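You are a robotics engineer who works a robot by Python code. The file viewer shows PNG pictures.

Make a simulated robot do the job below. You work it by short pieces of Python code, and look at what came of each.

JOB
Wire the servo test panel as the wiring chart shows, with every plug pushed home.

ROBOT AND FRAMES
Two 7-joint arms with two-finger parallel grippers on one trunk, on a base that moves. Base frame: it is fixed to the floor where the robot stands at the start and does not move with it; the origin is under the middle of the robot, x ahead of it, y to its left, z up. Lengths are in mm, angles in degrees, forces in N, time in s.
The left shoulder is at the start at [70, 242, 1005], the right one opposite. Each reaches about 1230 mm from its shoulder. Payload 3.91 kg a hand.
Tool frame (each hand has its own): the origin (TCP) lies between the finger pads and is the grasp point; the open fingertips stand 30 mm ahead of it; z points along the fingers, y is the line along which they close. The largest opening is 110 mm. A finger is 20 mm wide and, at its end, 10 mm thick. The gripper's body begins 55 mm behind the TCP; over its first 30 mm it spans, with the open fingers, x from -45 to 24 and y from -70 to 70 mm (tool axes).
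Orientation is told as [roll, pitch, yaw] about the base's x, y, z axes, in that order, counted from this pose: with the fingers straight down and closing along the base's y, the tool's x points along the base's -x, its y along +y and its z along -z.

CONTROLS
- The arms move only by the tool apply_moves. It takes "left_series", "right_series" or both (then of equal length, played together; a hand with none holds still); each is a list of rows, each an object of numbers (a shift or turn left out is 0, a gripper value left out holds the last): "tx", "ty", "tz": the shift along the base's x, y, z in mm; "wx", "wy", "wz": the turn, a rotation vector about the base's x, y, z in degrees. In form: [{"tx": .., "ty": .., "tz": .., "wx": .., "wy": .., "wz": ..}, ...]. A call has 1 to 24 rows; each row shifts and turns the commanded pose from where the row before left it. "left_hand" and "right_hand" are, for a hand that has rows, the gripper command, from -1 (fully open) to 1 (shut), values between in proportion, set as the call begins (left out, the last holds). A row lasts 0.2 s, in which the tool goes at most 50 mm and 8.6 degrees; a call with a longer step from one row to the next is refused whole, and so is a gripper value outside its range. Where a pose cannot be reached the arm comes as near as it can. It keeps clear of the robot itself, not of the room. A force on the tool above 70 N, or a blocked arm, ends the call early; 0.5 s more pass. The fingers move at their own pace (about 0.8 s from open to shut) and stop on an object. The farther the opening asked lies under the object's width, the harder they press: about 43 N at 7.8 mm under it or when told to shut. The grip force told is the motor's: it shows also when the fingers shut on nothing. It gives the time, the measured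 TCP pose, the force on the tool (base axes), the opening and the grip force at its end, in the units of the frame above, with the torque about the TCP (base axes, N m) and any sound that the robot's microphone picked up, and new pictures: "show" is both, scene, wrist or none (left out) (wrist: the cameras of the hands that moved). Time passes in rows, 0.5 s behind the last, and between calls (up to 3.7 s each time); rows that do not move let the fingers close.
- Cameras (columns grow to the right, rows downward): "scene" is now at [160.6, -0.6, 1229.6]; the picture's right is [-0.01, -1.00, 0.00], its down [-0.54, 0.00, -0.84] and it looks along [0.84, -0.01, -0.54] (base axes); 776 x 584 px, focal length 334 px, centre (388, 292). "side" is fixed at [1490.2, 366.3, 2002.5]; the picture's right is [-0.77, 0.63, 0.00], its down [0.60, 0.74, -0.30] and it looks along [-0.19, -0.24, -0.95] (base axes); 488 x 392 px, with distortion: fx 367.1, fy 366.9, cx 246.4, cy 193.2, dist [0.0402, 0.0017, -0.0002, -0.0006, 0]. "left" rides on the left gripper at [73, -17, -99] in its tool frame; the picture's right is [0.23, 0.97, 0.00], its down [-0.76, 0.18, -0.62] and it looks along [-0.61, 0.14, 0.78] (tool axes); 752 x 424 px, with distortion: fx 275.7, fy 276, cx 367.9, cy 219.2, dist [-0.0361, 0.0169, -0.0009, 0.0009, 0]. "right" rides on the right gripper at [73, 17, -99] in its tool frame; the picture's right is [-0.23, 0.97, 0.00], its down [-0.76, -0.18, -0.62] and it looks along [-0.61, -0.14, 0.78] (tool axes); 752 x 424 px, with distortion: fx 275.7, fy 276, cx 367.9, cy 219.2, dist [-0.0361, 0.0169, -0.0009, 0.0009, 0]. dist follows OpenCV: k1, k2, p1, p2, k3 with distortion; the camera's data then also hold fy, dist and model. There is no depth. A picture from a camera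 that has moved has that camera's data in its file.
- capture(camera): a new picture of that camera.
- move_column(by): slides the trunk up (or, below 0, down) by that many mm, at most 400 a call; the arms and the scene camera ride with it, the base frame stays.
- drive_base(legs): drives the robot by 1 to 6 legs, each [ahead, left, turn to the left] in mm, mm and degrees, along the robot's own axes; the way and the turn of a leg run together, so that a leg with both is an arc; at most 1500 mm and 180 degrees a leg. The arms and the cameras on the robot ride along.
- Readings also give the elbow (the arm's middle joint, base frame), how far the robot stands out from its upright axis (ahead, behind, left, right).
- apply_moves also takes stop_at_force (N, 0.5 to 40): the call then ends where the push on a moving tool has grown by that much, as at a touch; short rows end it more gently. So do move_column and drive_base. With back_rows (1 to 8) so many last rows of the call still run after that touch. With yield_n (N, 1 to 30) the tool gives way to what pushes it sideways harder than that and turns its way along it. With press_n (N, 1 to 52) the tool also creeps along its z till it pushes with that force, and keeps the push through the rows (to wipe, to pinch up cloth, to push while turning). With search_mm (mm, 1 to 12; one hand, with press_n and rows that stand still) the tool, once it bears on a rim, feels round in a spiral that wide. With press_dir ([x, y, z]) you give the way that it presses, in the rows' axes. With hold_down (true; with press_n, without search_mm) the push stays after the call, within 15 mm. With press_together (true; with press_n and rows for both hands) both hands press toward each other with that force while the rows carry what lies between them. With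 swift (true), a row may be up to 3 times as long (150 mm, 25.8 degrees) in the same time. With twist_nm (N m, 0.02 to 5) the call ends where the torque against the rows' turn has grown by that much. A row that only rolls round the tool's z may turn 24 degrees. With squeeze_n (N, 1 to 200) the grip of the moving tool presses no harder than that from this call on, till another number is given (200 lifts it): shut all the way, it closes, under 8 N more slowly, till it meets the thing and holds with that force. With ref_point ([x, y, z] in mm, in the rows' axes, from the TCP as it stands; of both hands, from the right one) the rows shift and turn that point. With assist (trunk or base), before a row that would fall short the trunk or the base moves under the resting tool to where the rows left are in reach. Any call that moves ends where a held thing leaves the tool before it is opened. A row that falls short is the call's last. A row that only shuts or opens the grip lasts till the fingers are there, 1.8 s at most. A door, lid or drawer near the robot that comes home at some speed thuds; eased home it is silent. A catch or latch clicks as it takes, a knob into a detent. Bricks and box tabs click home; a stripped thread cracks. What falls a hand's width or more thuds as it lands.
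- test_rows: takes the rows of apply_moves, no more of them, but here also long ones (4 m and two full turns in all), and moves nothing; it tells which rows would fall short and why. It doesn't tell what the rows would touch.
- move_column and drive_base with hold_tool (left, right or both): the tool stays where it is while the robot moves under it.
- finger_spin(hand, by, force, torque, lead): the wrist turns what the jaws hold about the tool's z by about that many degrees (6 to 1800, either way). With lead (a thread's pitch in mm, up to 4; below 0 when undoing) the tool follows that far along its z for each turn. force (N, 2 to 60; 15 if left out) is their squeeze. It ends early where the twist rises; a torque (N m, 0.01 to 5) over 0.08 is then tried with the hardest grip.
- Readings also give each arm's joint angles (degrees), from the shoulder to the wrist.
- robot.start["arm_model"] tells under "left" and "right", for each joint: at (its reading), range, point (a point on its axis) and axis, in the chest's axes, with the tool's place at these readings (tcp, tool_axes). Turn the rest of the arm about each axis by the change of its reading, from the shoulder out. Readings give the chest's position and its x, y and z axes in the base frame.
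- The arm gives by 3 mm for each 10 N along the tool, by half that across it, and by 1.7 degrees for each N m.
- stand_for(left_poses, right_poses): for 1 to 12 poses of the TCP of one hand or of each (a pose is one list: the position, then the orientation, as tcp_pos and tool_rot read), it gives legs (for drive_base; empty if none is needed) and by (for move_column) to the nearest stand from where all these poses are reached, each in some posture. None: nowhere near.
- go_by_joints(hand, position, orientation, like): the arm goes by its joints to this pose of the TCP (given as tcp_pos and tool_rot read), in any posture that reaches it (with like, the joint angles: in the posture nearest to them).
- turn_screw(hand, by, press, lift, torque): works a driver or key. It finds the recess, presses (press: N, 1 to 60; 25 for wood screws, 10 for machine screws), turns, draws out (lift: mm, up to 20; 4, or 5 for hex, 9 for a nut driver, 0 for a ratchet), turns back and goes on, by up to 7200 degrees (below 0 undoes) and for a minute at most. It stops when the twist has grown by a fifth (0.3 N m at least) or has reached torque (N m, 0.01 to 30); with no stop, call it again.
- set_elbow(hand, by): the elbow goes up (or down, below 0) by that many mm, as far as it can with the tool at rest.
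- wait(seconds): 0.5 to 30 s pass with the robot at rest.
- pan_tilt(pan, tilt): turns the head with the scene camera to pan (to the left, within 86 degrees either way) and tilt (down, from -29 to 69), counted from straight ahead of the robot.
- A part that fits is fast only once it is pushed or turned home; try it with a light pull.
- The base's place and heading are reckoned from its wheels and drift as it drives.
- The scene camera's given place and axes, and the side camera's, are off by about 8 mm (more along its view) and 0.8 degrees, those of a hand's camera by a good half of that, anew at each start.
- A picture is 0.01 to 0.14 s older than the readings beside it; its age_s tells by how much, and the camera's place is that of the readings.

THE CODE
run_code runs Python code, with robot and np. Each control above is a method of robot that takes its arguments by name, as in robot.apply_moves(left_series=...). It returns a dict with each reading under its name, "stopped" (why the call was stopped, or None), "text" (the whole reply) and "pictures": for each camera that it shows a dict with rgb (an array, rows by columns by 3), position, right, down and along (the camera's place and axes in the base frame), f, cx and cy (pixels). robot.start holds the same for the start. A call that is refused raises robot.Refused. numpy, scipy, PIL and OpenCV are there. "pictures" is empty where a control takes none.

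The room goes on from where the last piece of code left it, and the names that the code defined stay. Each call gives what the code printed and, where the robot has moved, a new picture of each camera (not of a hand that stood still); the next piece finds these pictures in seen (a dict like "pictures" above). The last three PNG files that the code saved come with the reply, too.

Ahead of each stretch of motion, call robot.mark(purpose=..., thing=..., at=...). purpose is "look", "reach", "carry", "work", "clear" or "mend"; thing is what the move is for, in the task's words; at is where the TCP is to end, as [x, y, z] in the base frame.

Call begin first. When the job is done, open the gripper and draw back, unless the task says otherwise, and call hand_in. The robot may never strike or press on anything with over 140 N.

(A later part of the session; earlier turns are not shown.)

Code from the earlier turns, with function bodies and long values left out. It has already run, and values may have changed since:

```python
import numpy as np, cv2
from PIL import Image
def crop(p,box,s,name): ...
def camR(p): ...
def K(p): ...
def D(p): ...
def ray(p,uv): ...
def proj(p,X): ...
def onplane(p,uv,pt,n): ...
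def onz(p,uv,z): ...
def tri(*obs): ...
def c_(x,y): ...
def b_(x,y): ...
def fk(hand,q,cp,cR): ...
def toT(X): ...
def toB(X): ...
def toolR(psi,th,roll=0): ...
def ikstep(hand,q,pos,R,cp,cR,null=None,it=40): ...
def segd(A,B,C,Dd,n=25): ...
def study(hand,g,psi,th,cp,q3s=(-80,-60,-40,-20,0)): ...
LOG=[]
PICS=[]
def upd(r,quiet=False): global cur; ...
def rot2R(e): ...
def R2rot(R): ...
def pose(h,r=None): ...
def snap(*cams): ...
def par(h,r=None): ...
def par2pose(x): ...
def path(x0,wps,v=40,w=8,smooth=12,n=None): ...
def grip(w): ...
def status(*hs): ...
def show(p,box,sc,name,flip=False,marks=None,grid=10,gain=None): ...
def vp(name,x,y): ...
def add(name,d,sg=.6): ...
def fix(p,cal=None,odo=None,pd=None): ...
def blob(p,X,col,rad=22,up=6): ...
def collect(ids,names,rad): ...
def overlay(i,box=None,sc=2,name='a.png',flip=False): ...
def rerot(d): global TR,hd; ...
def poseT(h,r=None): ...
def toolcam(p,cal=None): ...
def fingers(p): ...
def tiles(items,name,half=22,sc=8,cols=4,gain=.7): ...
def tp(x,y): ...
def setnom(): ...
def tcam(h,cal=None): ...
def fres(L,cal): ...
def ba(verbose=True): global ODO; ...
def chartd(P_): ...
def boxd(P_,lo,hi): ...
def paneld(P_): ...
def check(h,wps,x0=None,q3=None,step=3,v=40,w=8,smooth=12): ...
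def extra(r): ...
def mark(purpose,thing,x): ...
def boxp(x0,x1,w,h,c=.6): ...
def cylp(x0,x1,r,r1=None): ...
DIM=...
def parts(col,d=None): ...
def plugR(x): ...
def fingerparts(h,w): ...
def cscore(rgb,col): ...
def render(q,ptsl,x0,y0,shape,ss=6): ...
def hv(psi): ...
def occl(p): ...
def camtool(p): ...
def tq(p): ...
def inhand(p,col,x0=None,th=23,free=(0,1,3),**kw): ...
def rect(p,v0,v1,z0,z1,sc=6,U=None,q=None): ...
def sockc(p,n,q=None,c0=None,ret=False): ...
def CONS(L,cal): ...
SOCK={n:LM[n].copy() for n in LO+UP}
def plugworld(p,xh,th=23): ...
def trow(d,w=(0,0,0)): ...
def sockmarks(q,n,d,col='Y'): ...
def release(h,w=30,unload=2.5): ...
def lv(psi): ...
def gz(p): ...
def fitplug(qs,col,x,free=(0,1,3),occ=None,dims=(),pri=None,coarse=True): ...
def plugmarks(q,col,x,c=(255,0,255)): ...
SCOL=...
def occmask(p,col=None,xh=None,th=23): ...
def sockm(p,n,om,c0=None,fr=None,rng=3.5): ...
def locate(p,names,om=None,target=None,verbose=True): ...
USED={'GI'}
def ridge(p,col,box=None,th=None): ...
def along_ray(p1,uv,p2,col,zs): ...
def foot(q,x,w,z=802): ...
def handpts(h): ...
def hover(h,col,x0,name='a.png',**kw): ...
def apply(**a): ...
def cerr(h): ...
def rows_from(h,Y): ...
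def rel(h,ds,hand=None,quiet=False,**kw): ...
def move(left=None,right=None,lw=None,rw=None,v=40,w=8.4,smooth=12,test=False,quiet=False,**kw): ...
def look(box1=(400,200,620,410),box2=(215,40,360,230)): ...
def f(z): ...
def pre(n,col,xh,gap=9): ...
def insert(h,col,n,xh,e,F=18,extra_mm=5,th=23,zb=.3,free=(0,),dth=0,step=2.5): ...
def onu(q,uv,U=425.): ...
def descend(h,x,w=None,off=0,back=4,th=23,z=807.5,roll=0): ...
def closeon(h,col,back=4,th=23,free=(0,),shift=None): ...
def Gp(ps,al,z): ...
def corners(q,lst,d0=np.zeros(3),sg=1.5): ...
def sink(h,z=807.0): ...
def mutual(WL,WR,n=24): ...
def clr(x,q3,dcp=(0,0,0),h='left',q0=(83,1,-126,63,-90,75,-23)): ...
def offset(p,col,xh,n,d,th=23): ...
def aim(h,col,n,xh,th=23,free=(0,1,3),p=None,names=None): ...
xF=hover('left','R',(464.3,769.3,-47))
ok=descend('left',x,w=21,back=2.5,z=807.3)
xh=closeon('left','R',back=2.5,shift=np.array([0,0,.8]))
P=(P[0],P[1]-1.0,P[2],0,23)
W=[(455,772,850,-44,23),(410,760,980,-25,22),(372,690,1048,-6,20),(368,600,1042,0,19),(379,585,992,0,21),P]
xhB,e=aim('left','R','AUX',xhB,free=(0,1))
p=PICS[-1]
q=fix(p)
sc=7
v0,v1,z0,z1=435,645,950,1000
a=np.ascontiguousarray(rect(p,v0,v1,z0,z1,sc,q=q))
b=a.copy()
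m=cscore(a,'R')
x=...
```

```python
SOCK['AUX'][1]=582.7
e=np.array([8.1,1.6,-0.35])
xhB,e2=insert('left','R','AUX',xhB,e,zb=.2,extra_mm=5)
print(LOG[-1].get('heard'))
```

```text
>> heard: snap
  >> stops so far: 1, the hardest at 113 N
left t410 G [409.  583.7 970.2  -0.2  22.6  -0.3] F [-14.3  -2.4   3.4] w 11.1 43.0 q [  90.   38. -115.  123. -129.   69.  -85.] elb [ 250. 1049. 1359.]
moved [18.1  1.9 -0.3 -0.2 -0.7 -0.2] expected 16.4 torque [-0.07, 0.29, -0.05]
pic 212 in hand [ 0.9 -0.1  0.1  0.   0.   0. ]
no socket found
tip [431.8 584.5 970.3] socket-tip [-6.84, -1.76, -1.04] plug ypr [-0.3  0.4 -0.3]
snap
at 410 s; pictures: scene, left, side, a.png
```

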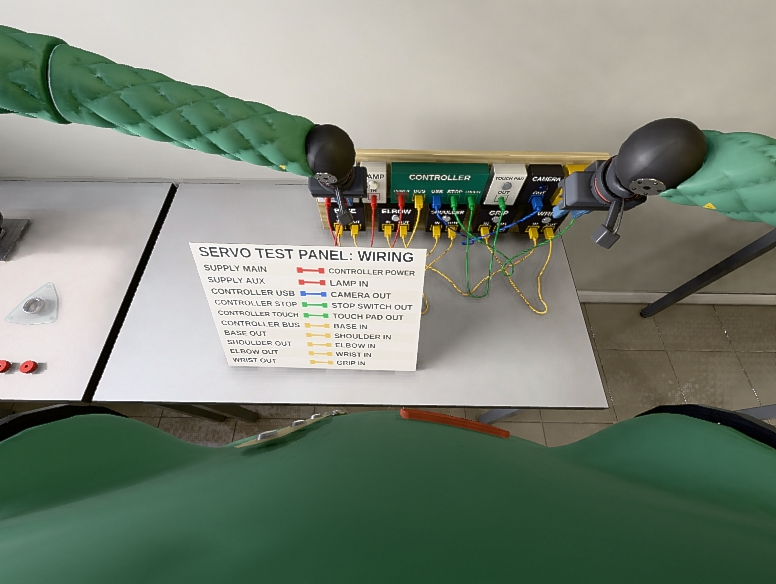

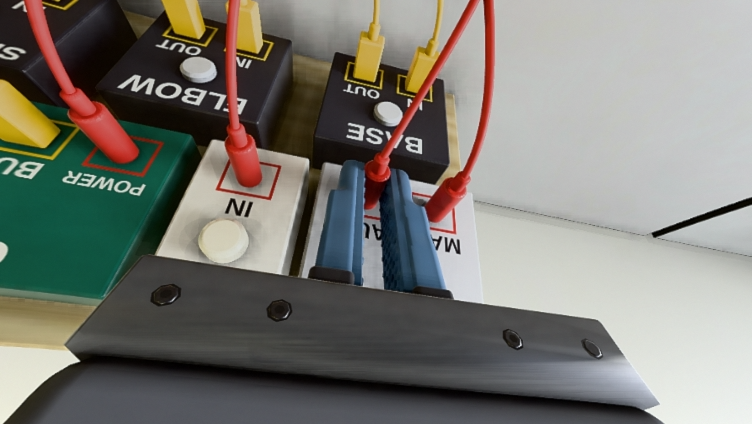

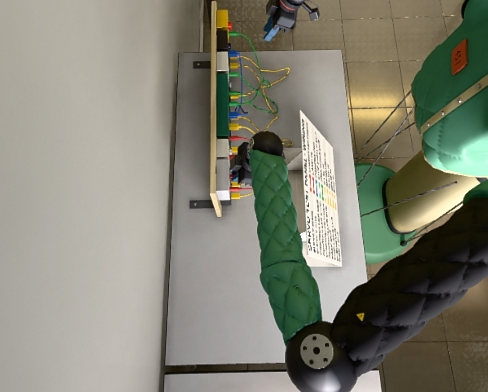

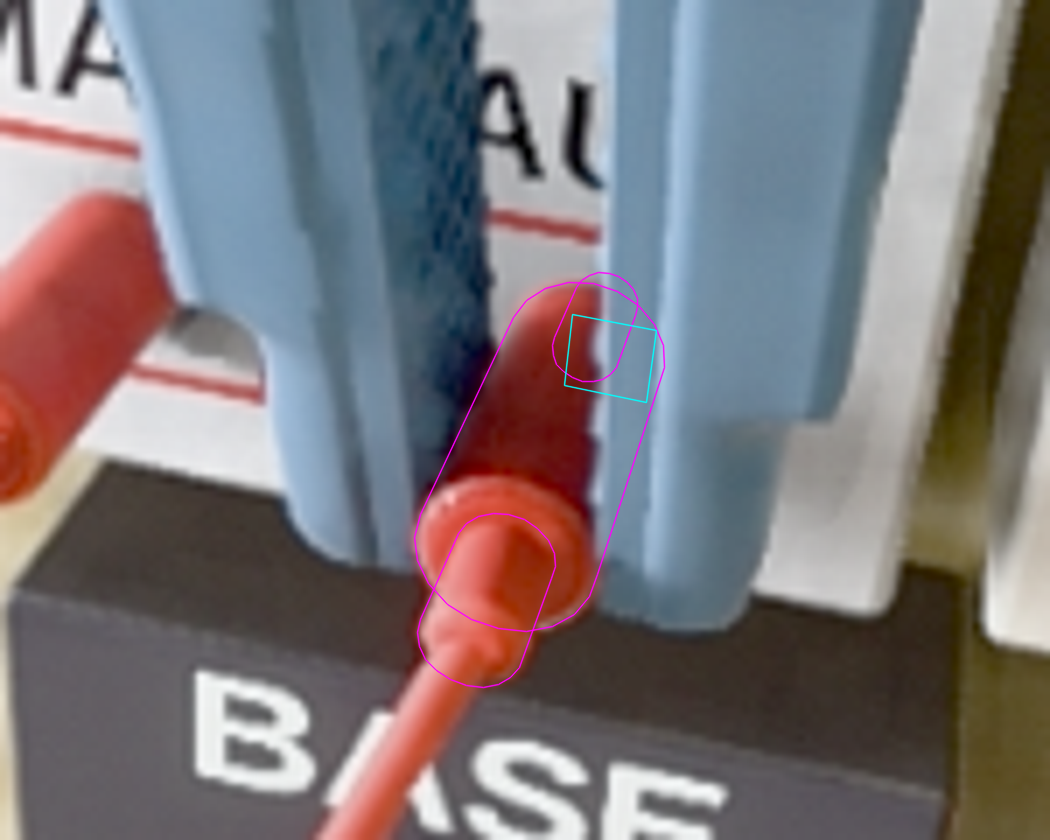

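```python
USED.add('AUX')
END=(335,700,1140,0,20)
mark('clear','red plug in SUPPLY AUX',END)
release('left',21)
W=[(390,583.5,995,0,21),(372,586,1050,0,18),(360,630,1110,0,18),END]
check('left',W,step=3)
r=move(left=W,v=40)
FIN=snap('scene','side','left','right')
show(FIN[0],(300,140,620,330),4.6,'a.png');show(FIN[1],(195,0,305,230),5,'b.png')
Image.fromarray(np.vstack([np.array(Image.fromarray(k['rgb']).resize((1354,763),Image.BICUBIC).rotate(180)) for k in FIN[2:]])).save('c.png')
```

```text
>> stops so far: 1, the hardest at 113 N
1 [ 384.  584. 1015.   -0.   20.    0.] [  94.   39. -115.  125. -122.   70.  -86.] 19 41 68 135 169
4 [ 361.  626. 1103.    0.   18.    0.] [ 104.   45. -115.  131. -111.   71.  -91.] 13 120 157 212 256
7 [ 335.  700. 1140.    0.   20.    0.] [ 108.   57. -115.  137. -111.   73.  -97.] 7 151 203 236 312
min: joint margin, hand-chart, hand-panel, forearm-chart, forearm-panel [  7  31  35 111 137]
  >> stops so far: 1, the hardest at 113 N
left t414 G [ 336.6  699.8 1140.6    0.3   20.2   -0.5] F [-0.6 -0.6 -0.1] w 21.2 0.2 q [ 104.   58. -111.  138. -112.   75.  -97.] elb [ 116. 1172. 1450.]
   err [array([1.3, 0. , 0.5])]
at 413 s; pictures: scene, left, side, a.png, b.png, c.png
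```

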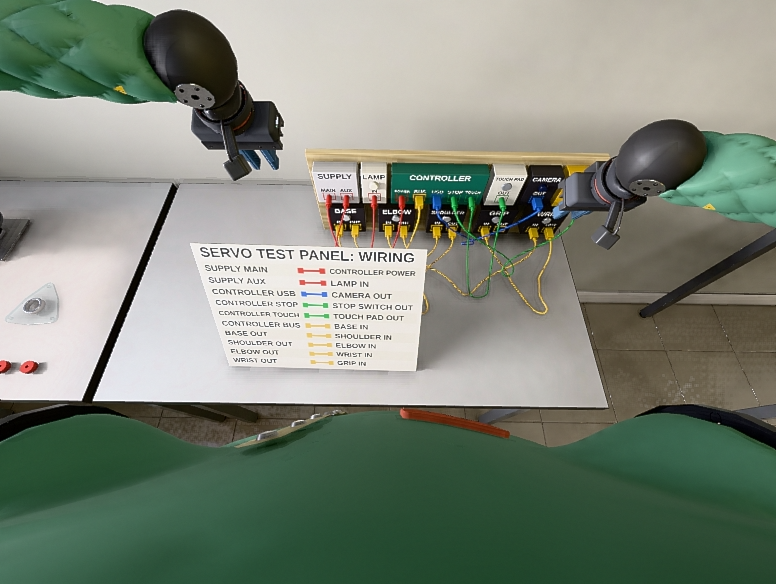

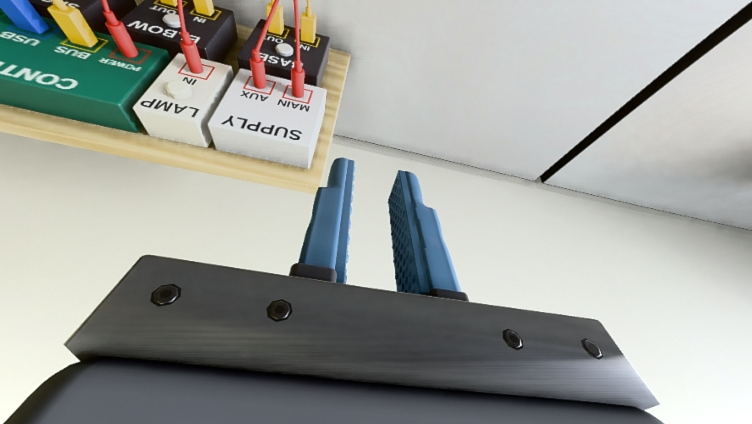

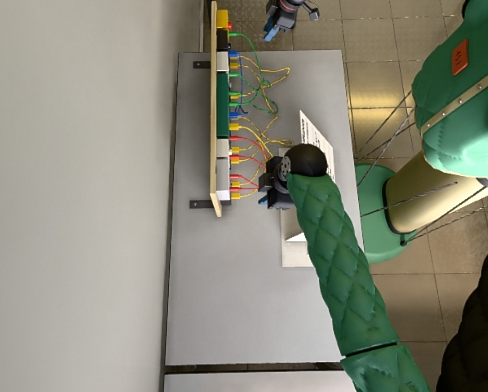

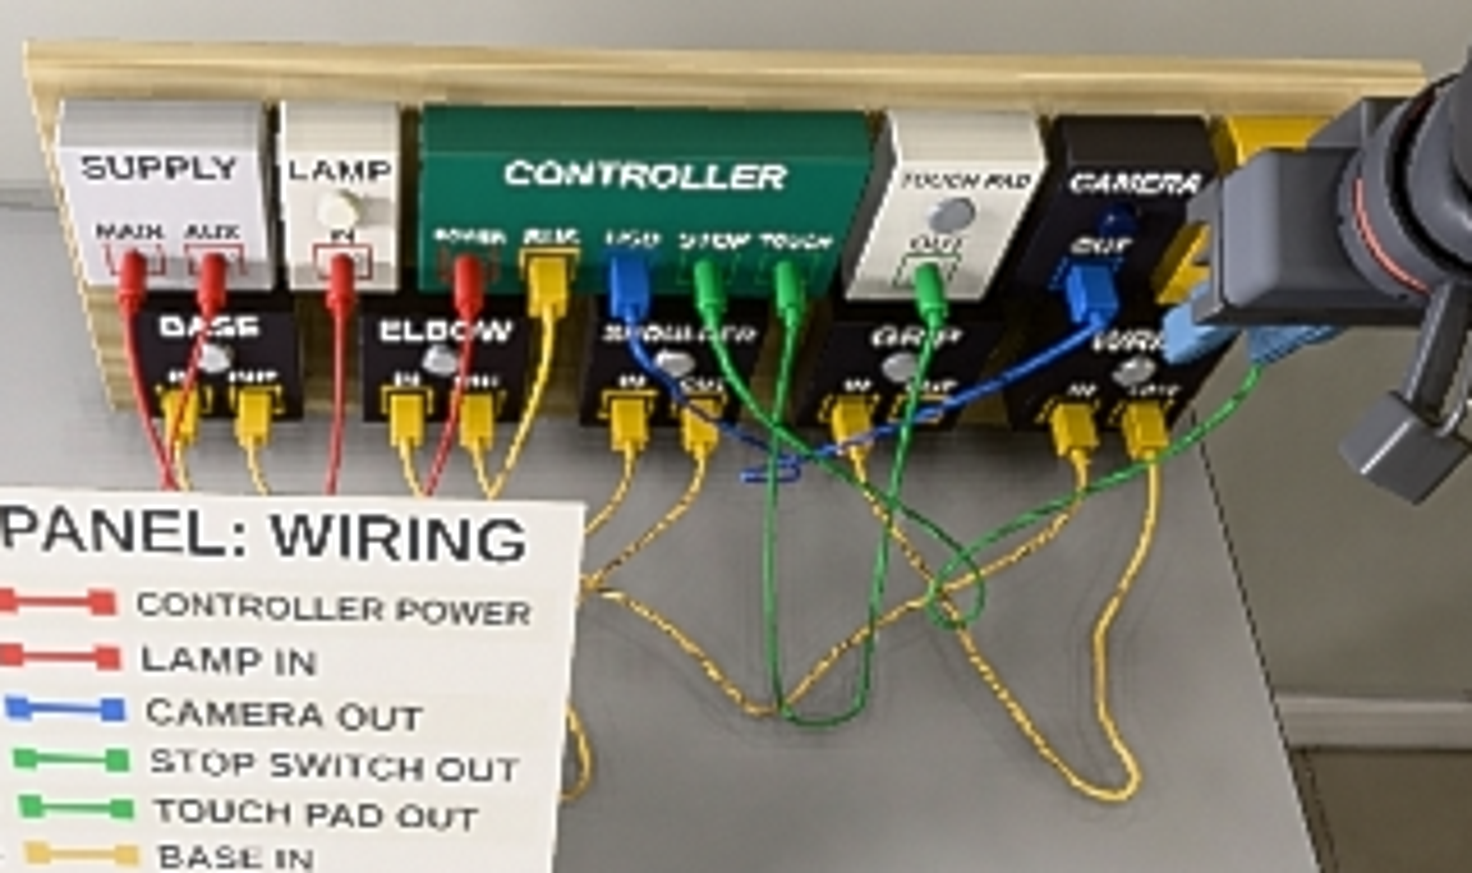

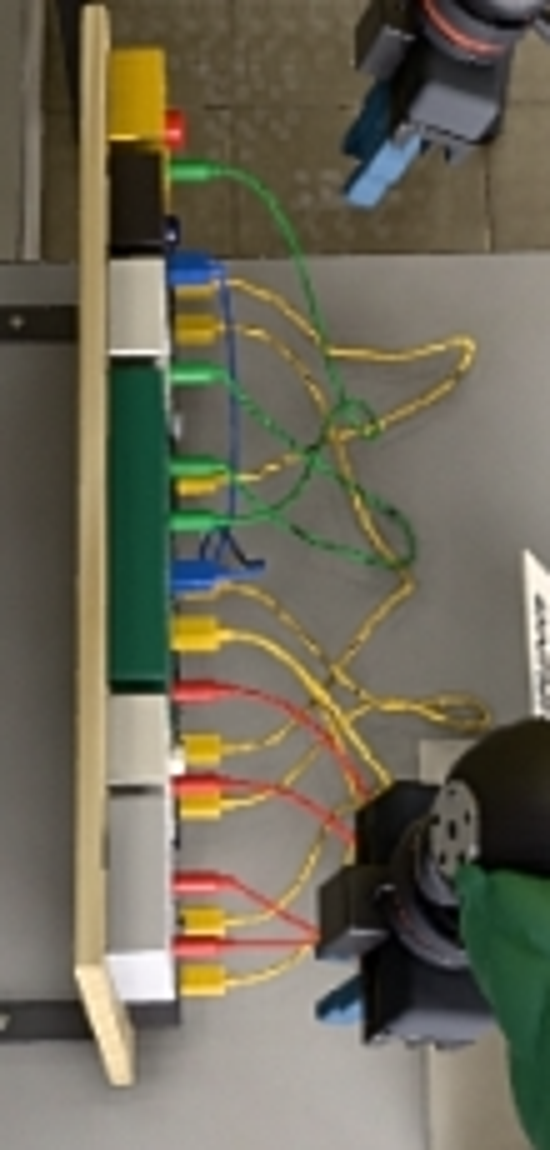

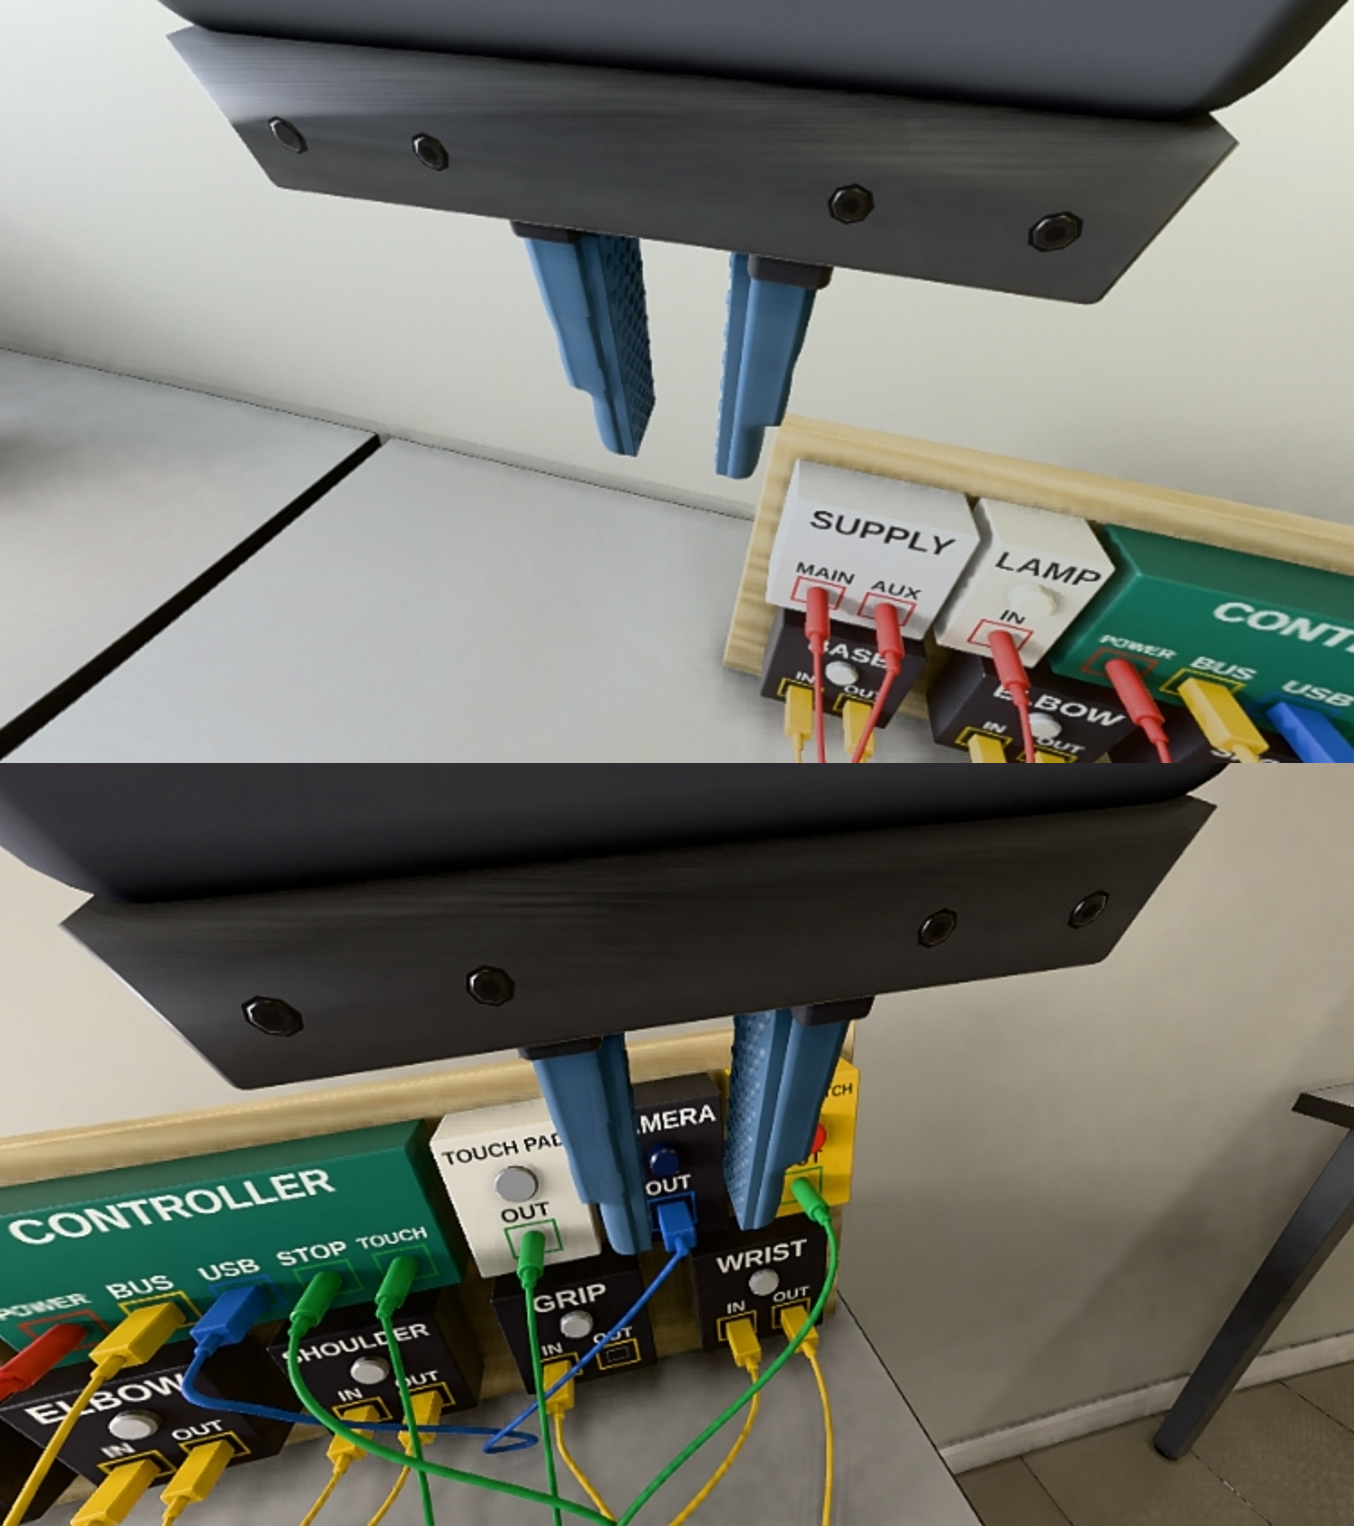

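```python
FIN=snap('scene','side','left','right');Q=[fix(k) for k in FIN]
for n in SOCK:
    if n not in USED: continue
    col=SCOL[n];x0=np.r_[SOCK[n]-[DIM[col]['L']/2,0,0],0];o=[]
    for k,q in zip(FIN,Q):
        if k['cam']=='scene':continue
        uv=proj(q,x0[:3])[0];H,Wd=k['rgb'].shape[:2]
        if not(12<uv[0]<Wd-12 and 12<uv[1]<H-12) or (x0[:3]-q['position'])@q['along']<30:continue
        try:
            x=fitplug([q],col,x0,free=(0,1),occ=[occl(k)] if k['cam']!='side' else None,coarse=False);o.append('%s gap %.1f'%(k['cam'],x0[0]-x[0]))
        except Exception as ex:o.append(k['cam']+' -')
    print(n,col,o)
show(FIN[0],(180,235,440,380),5.5,'a.png')
show(FIN[1],(215,20,260,115),13,'b.png');show(FIN[1],(215,110,260,205),13,'c.png')
Image.fromarray(np.hstack([np.array(Image.open('b.png')),np.array(Image.open('c.png'))])).save('b.png')
show(FIN[3],(280,50,752,230),3.2,'c.png',True,gain=.7)
```

```text
BI Y ['side gap 0.6', 'left gap -1.9']
BO Y ['side gap 1.8', 'left gap -2.3']
EI Y ['side gap 0.2', 'right gap 0.1']
EO Y ['side gap 2.5', 'right gap 0.5']
SI Y ['side gap -1.7', 'right gap 0.3']
SO Y ['side gap 12.7', 'right gap 0.7']
GI Y ['side gap 0.3', 'right gap 0.7']
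WI Y ['side gap -0.5', 'right gap 0.4']
WO Y ['side gap -1.7', 'right gap 0.5']
MAIN R ['side gap 1.6', 'left gap 0.4']
AUX R ['side gap 2.1', 'left gap 0.5']
LAMP R ['side gap 3.1', 'left gap 0.3']
POWER R ['side gap 3.2', 'left gap 0.5', 'right gap 1.3']
BUS Y ['side gap 2.1', 'left gap 0.2', 'right gap 0.8']
USB B ['side gap 2.2', 'right gap 0.6']
STOP G ['side gap -0.9', 'right gap 0.4']
TOUCH G ['side gap -0.9', 'right gap -0.1']
PAD G ['side gap 0.3', 'right gap 1.3']
CAM B ['side gap 1.6', 'right gap 0.2']
SW G ['side gap 2.8', 'right gap 2.1']
at 413 s; pictures: a.png, b.png, c.png
```

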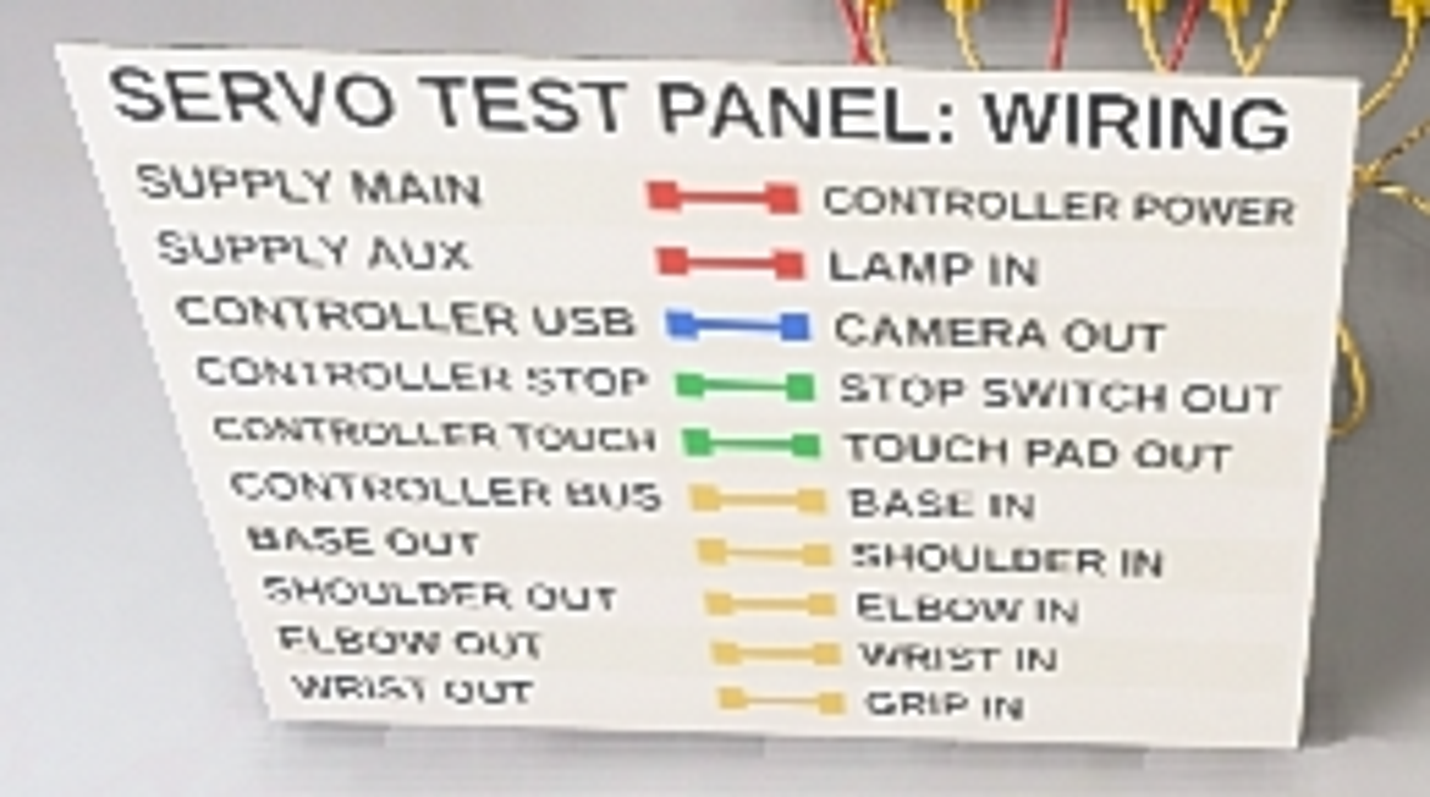

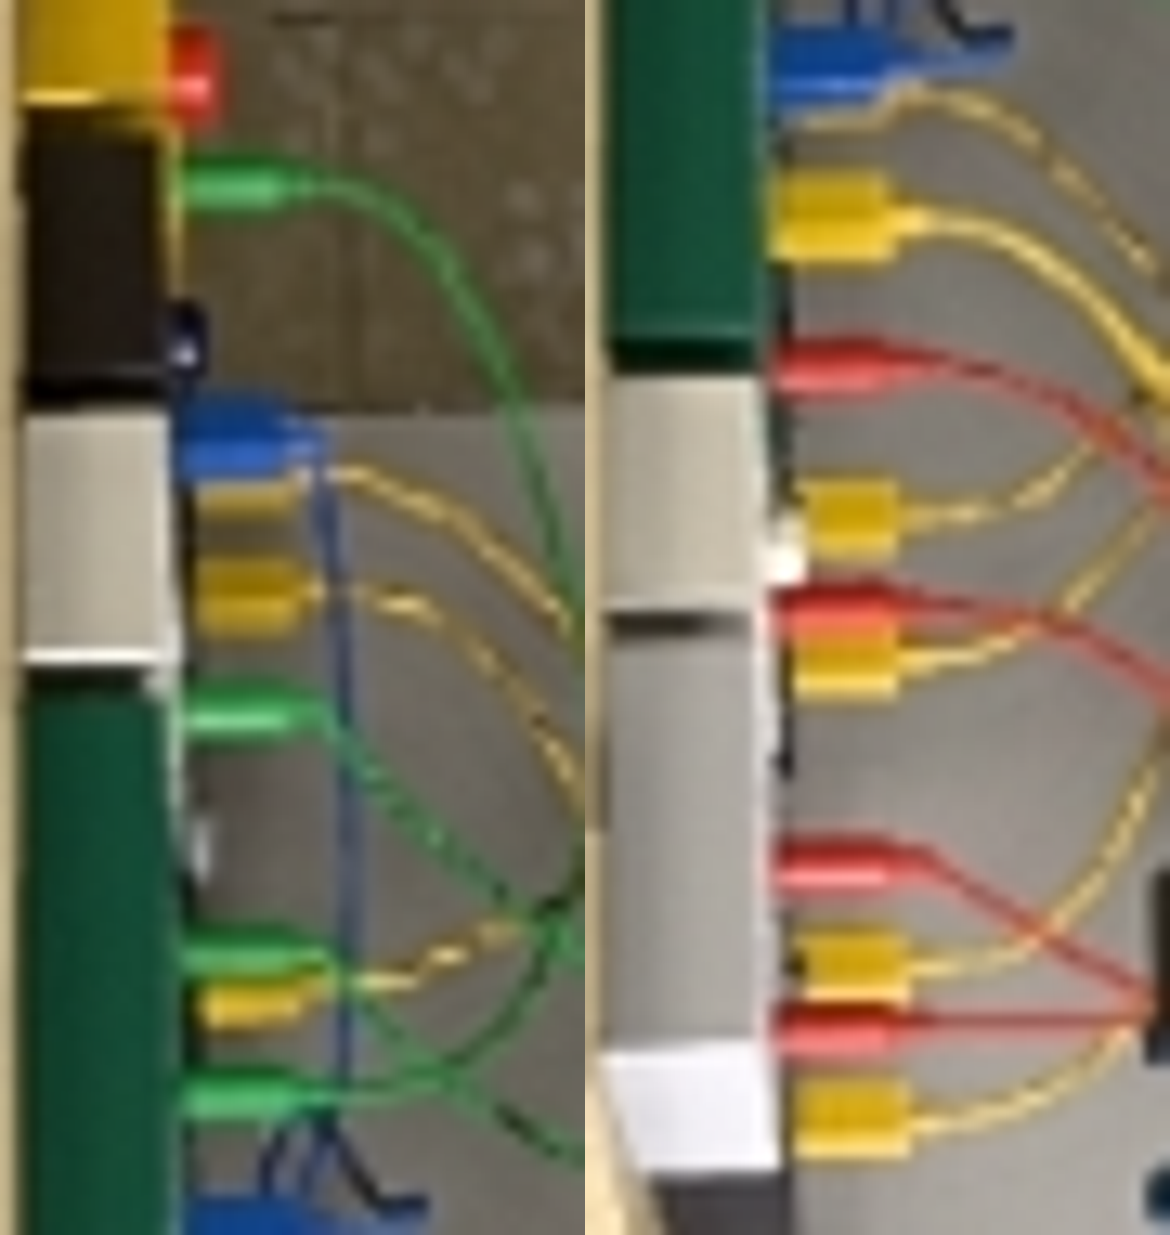

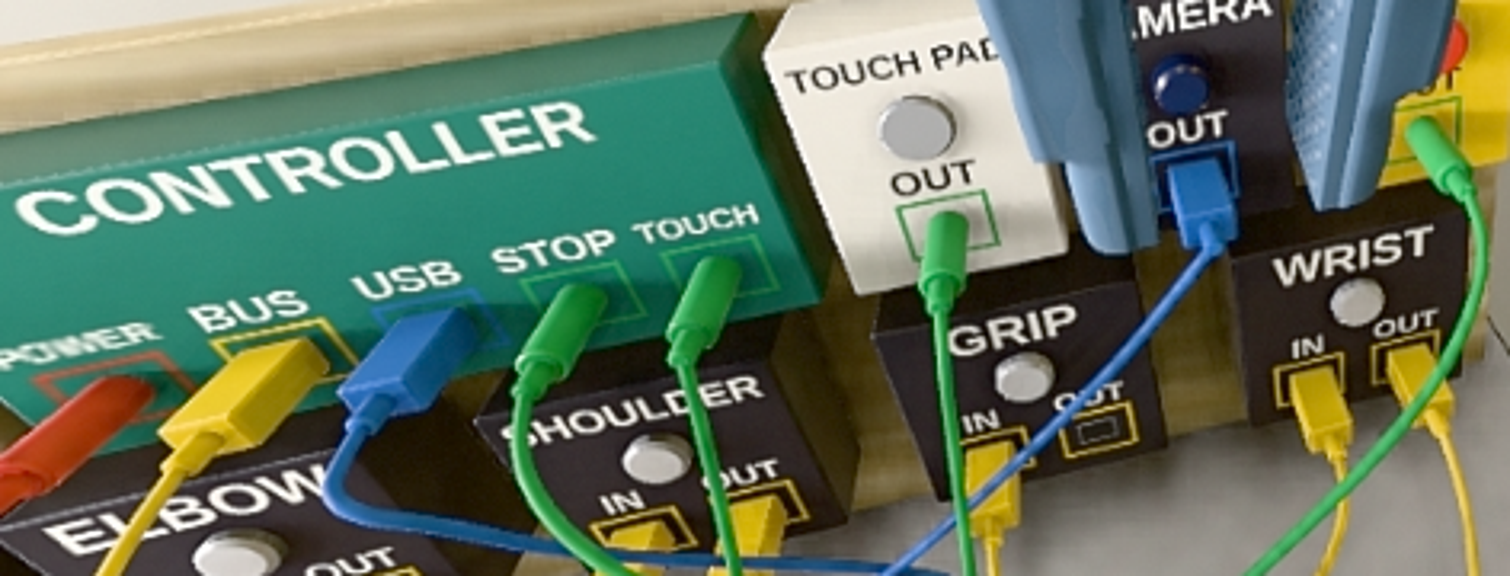

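```python
q=Q[3];ims=[]
for n in['SW','PAD','TOUCH','STOP']:
    x0=np.r_[SOCK[n]-[DIM['G']['L']/2,0,0],0,0,0];uv=proj(q,x0[:3])[0]
    a=show(FIN[3],(uv[0]-28,uv[1]-28,uv[0]+28,uv[1]+28),12,'t.png',True,gain=.8,marks=plugmarks(q,'G',x0)+[(proj(q,SOCK[n]+np.array([(0,13.3,10.85),(0,-13.3,10.85),(0,-13.3,-10.85),(0,13.3,-10.85),(0,13.3,10.85)])),(0,255,255),1)]);ims.append(a[:660,:660])
Image.fromarray(np.vstack([np.hstack(ims[:2]),np.hstack(ims[2:])])).save('a.png')
status('left','right')
```

```text
left t414 G [ 336.6  699.8 1140.6    0.3   20.2   -0.5] F [-0.6 -0.6 -0.1] w 21.2 0.2 q [ 104.   58. -111.  138. -112.   75.  -97.] elb [ 116. 1172. 1450.]
right t414 G [ 302.6  152.7 1064.5   -0.    23.1   -0.2] F [-0.5 -0.4  0.5] w 23.2 0.1 q [  62.   78.  -77.  141. -127.   75. -113.] elb [ -43. -276. 1321.]
at 413 s; pictures: t.png, a.png
```

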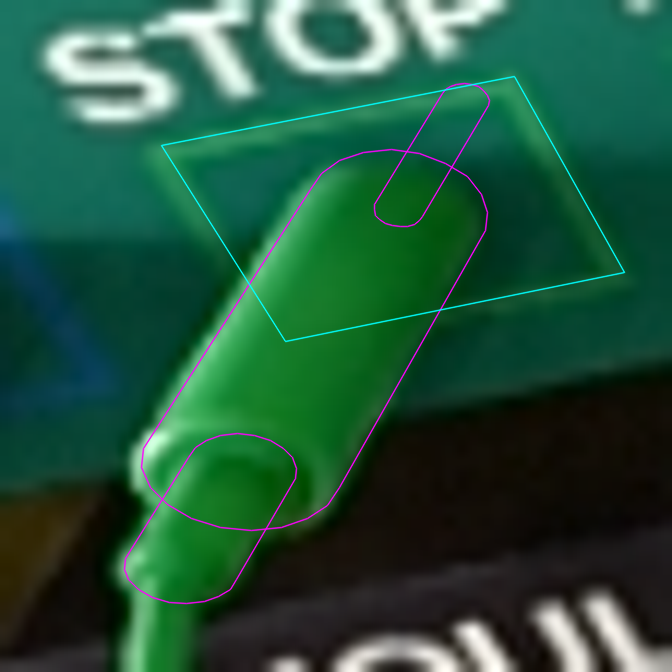

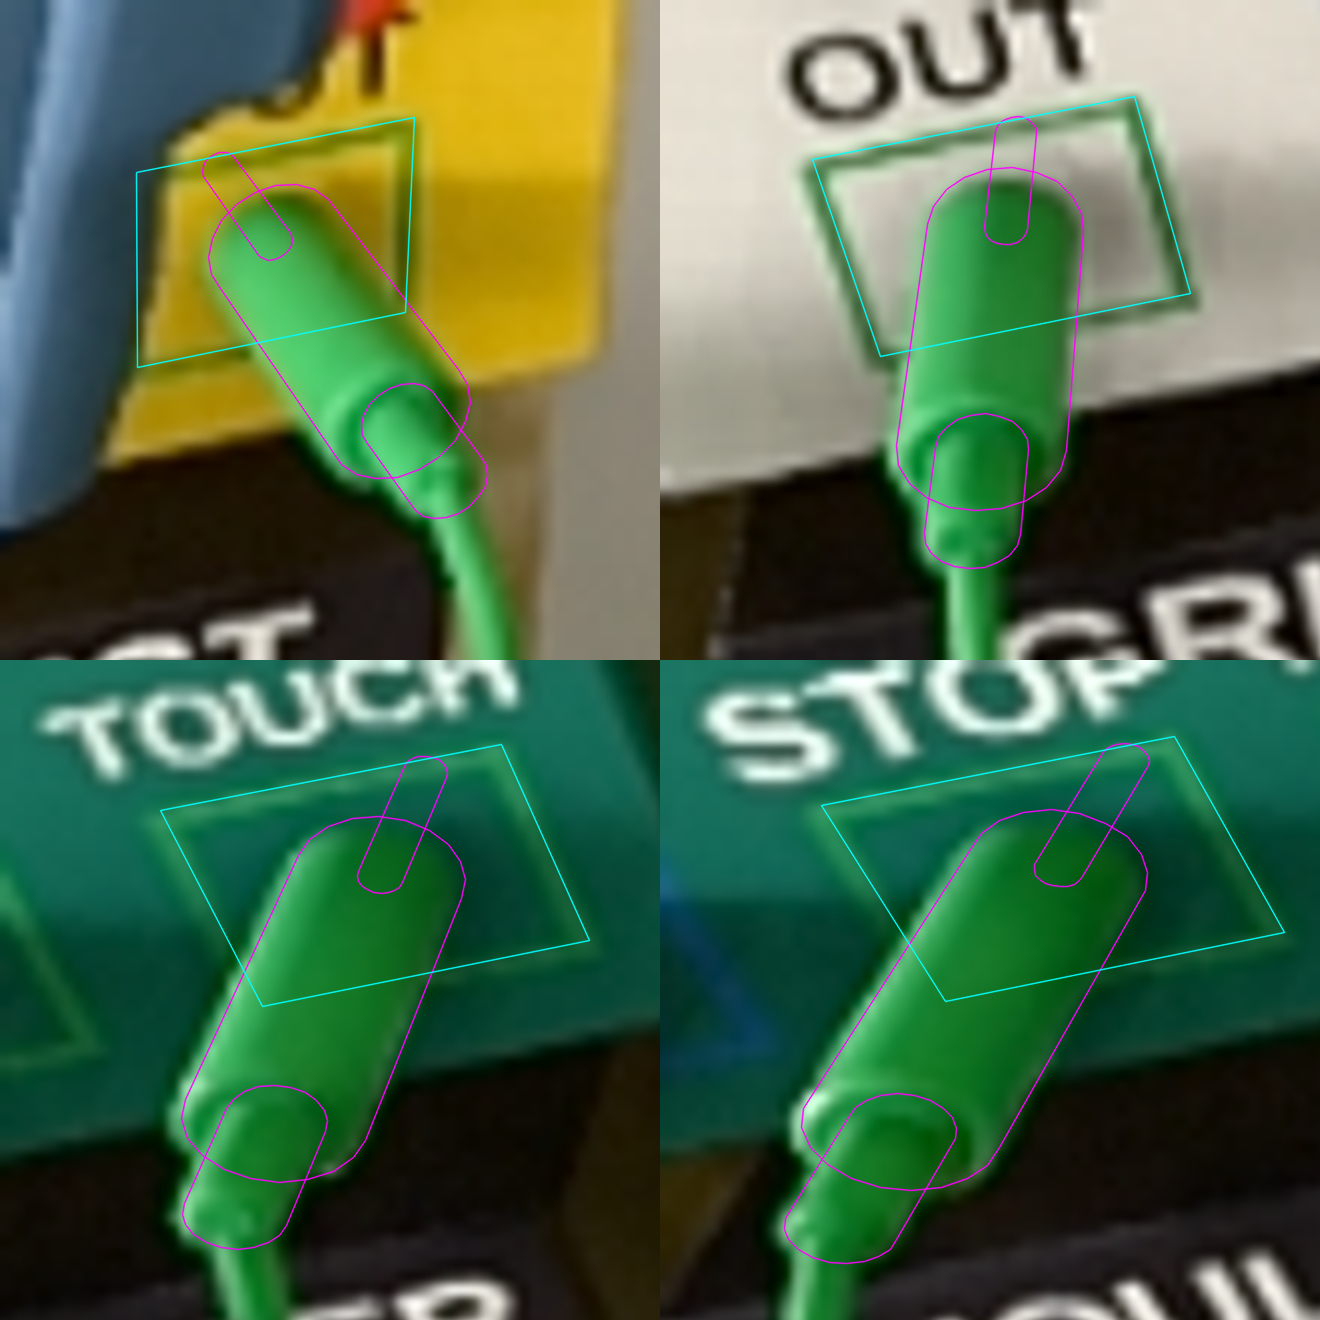

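Request:
hand_in()

```text
Handed in.
```

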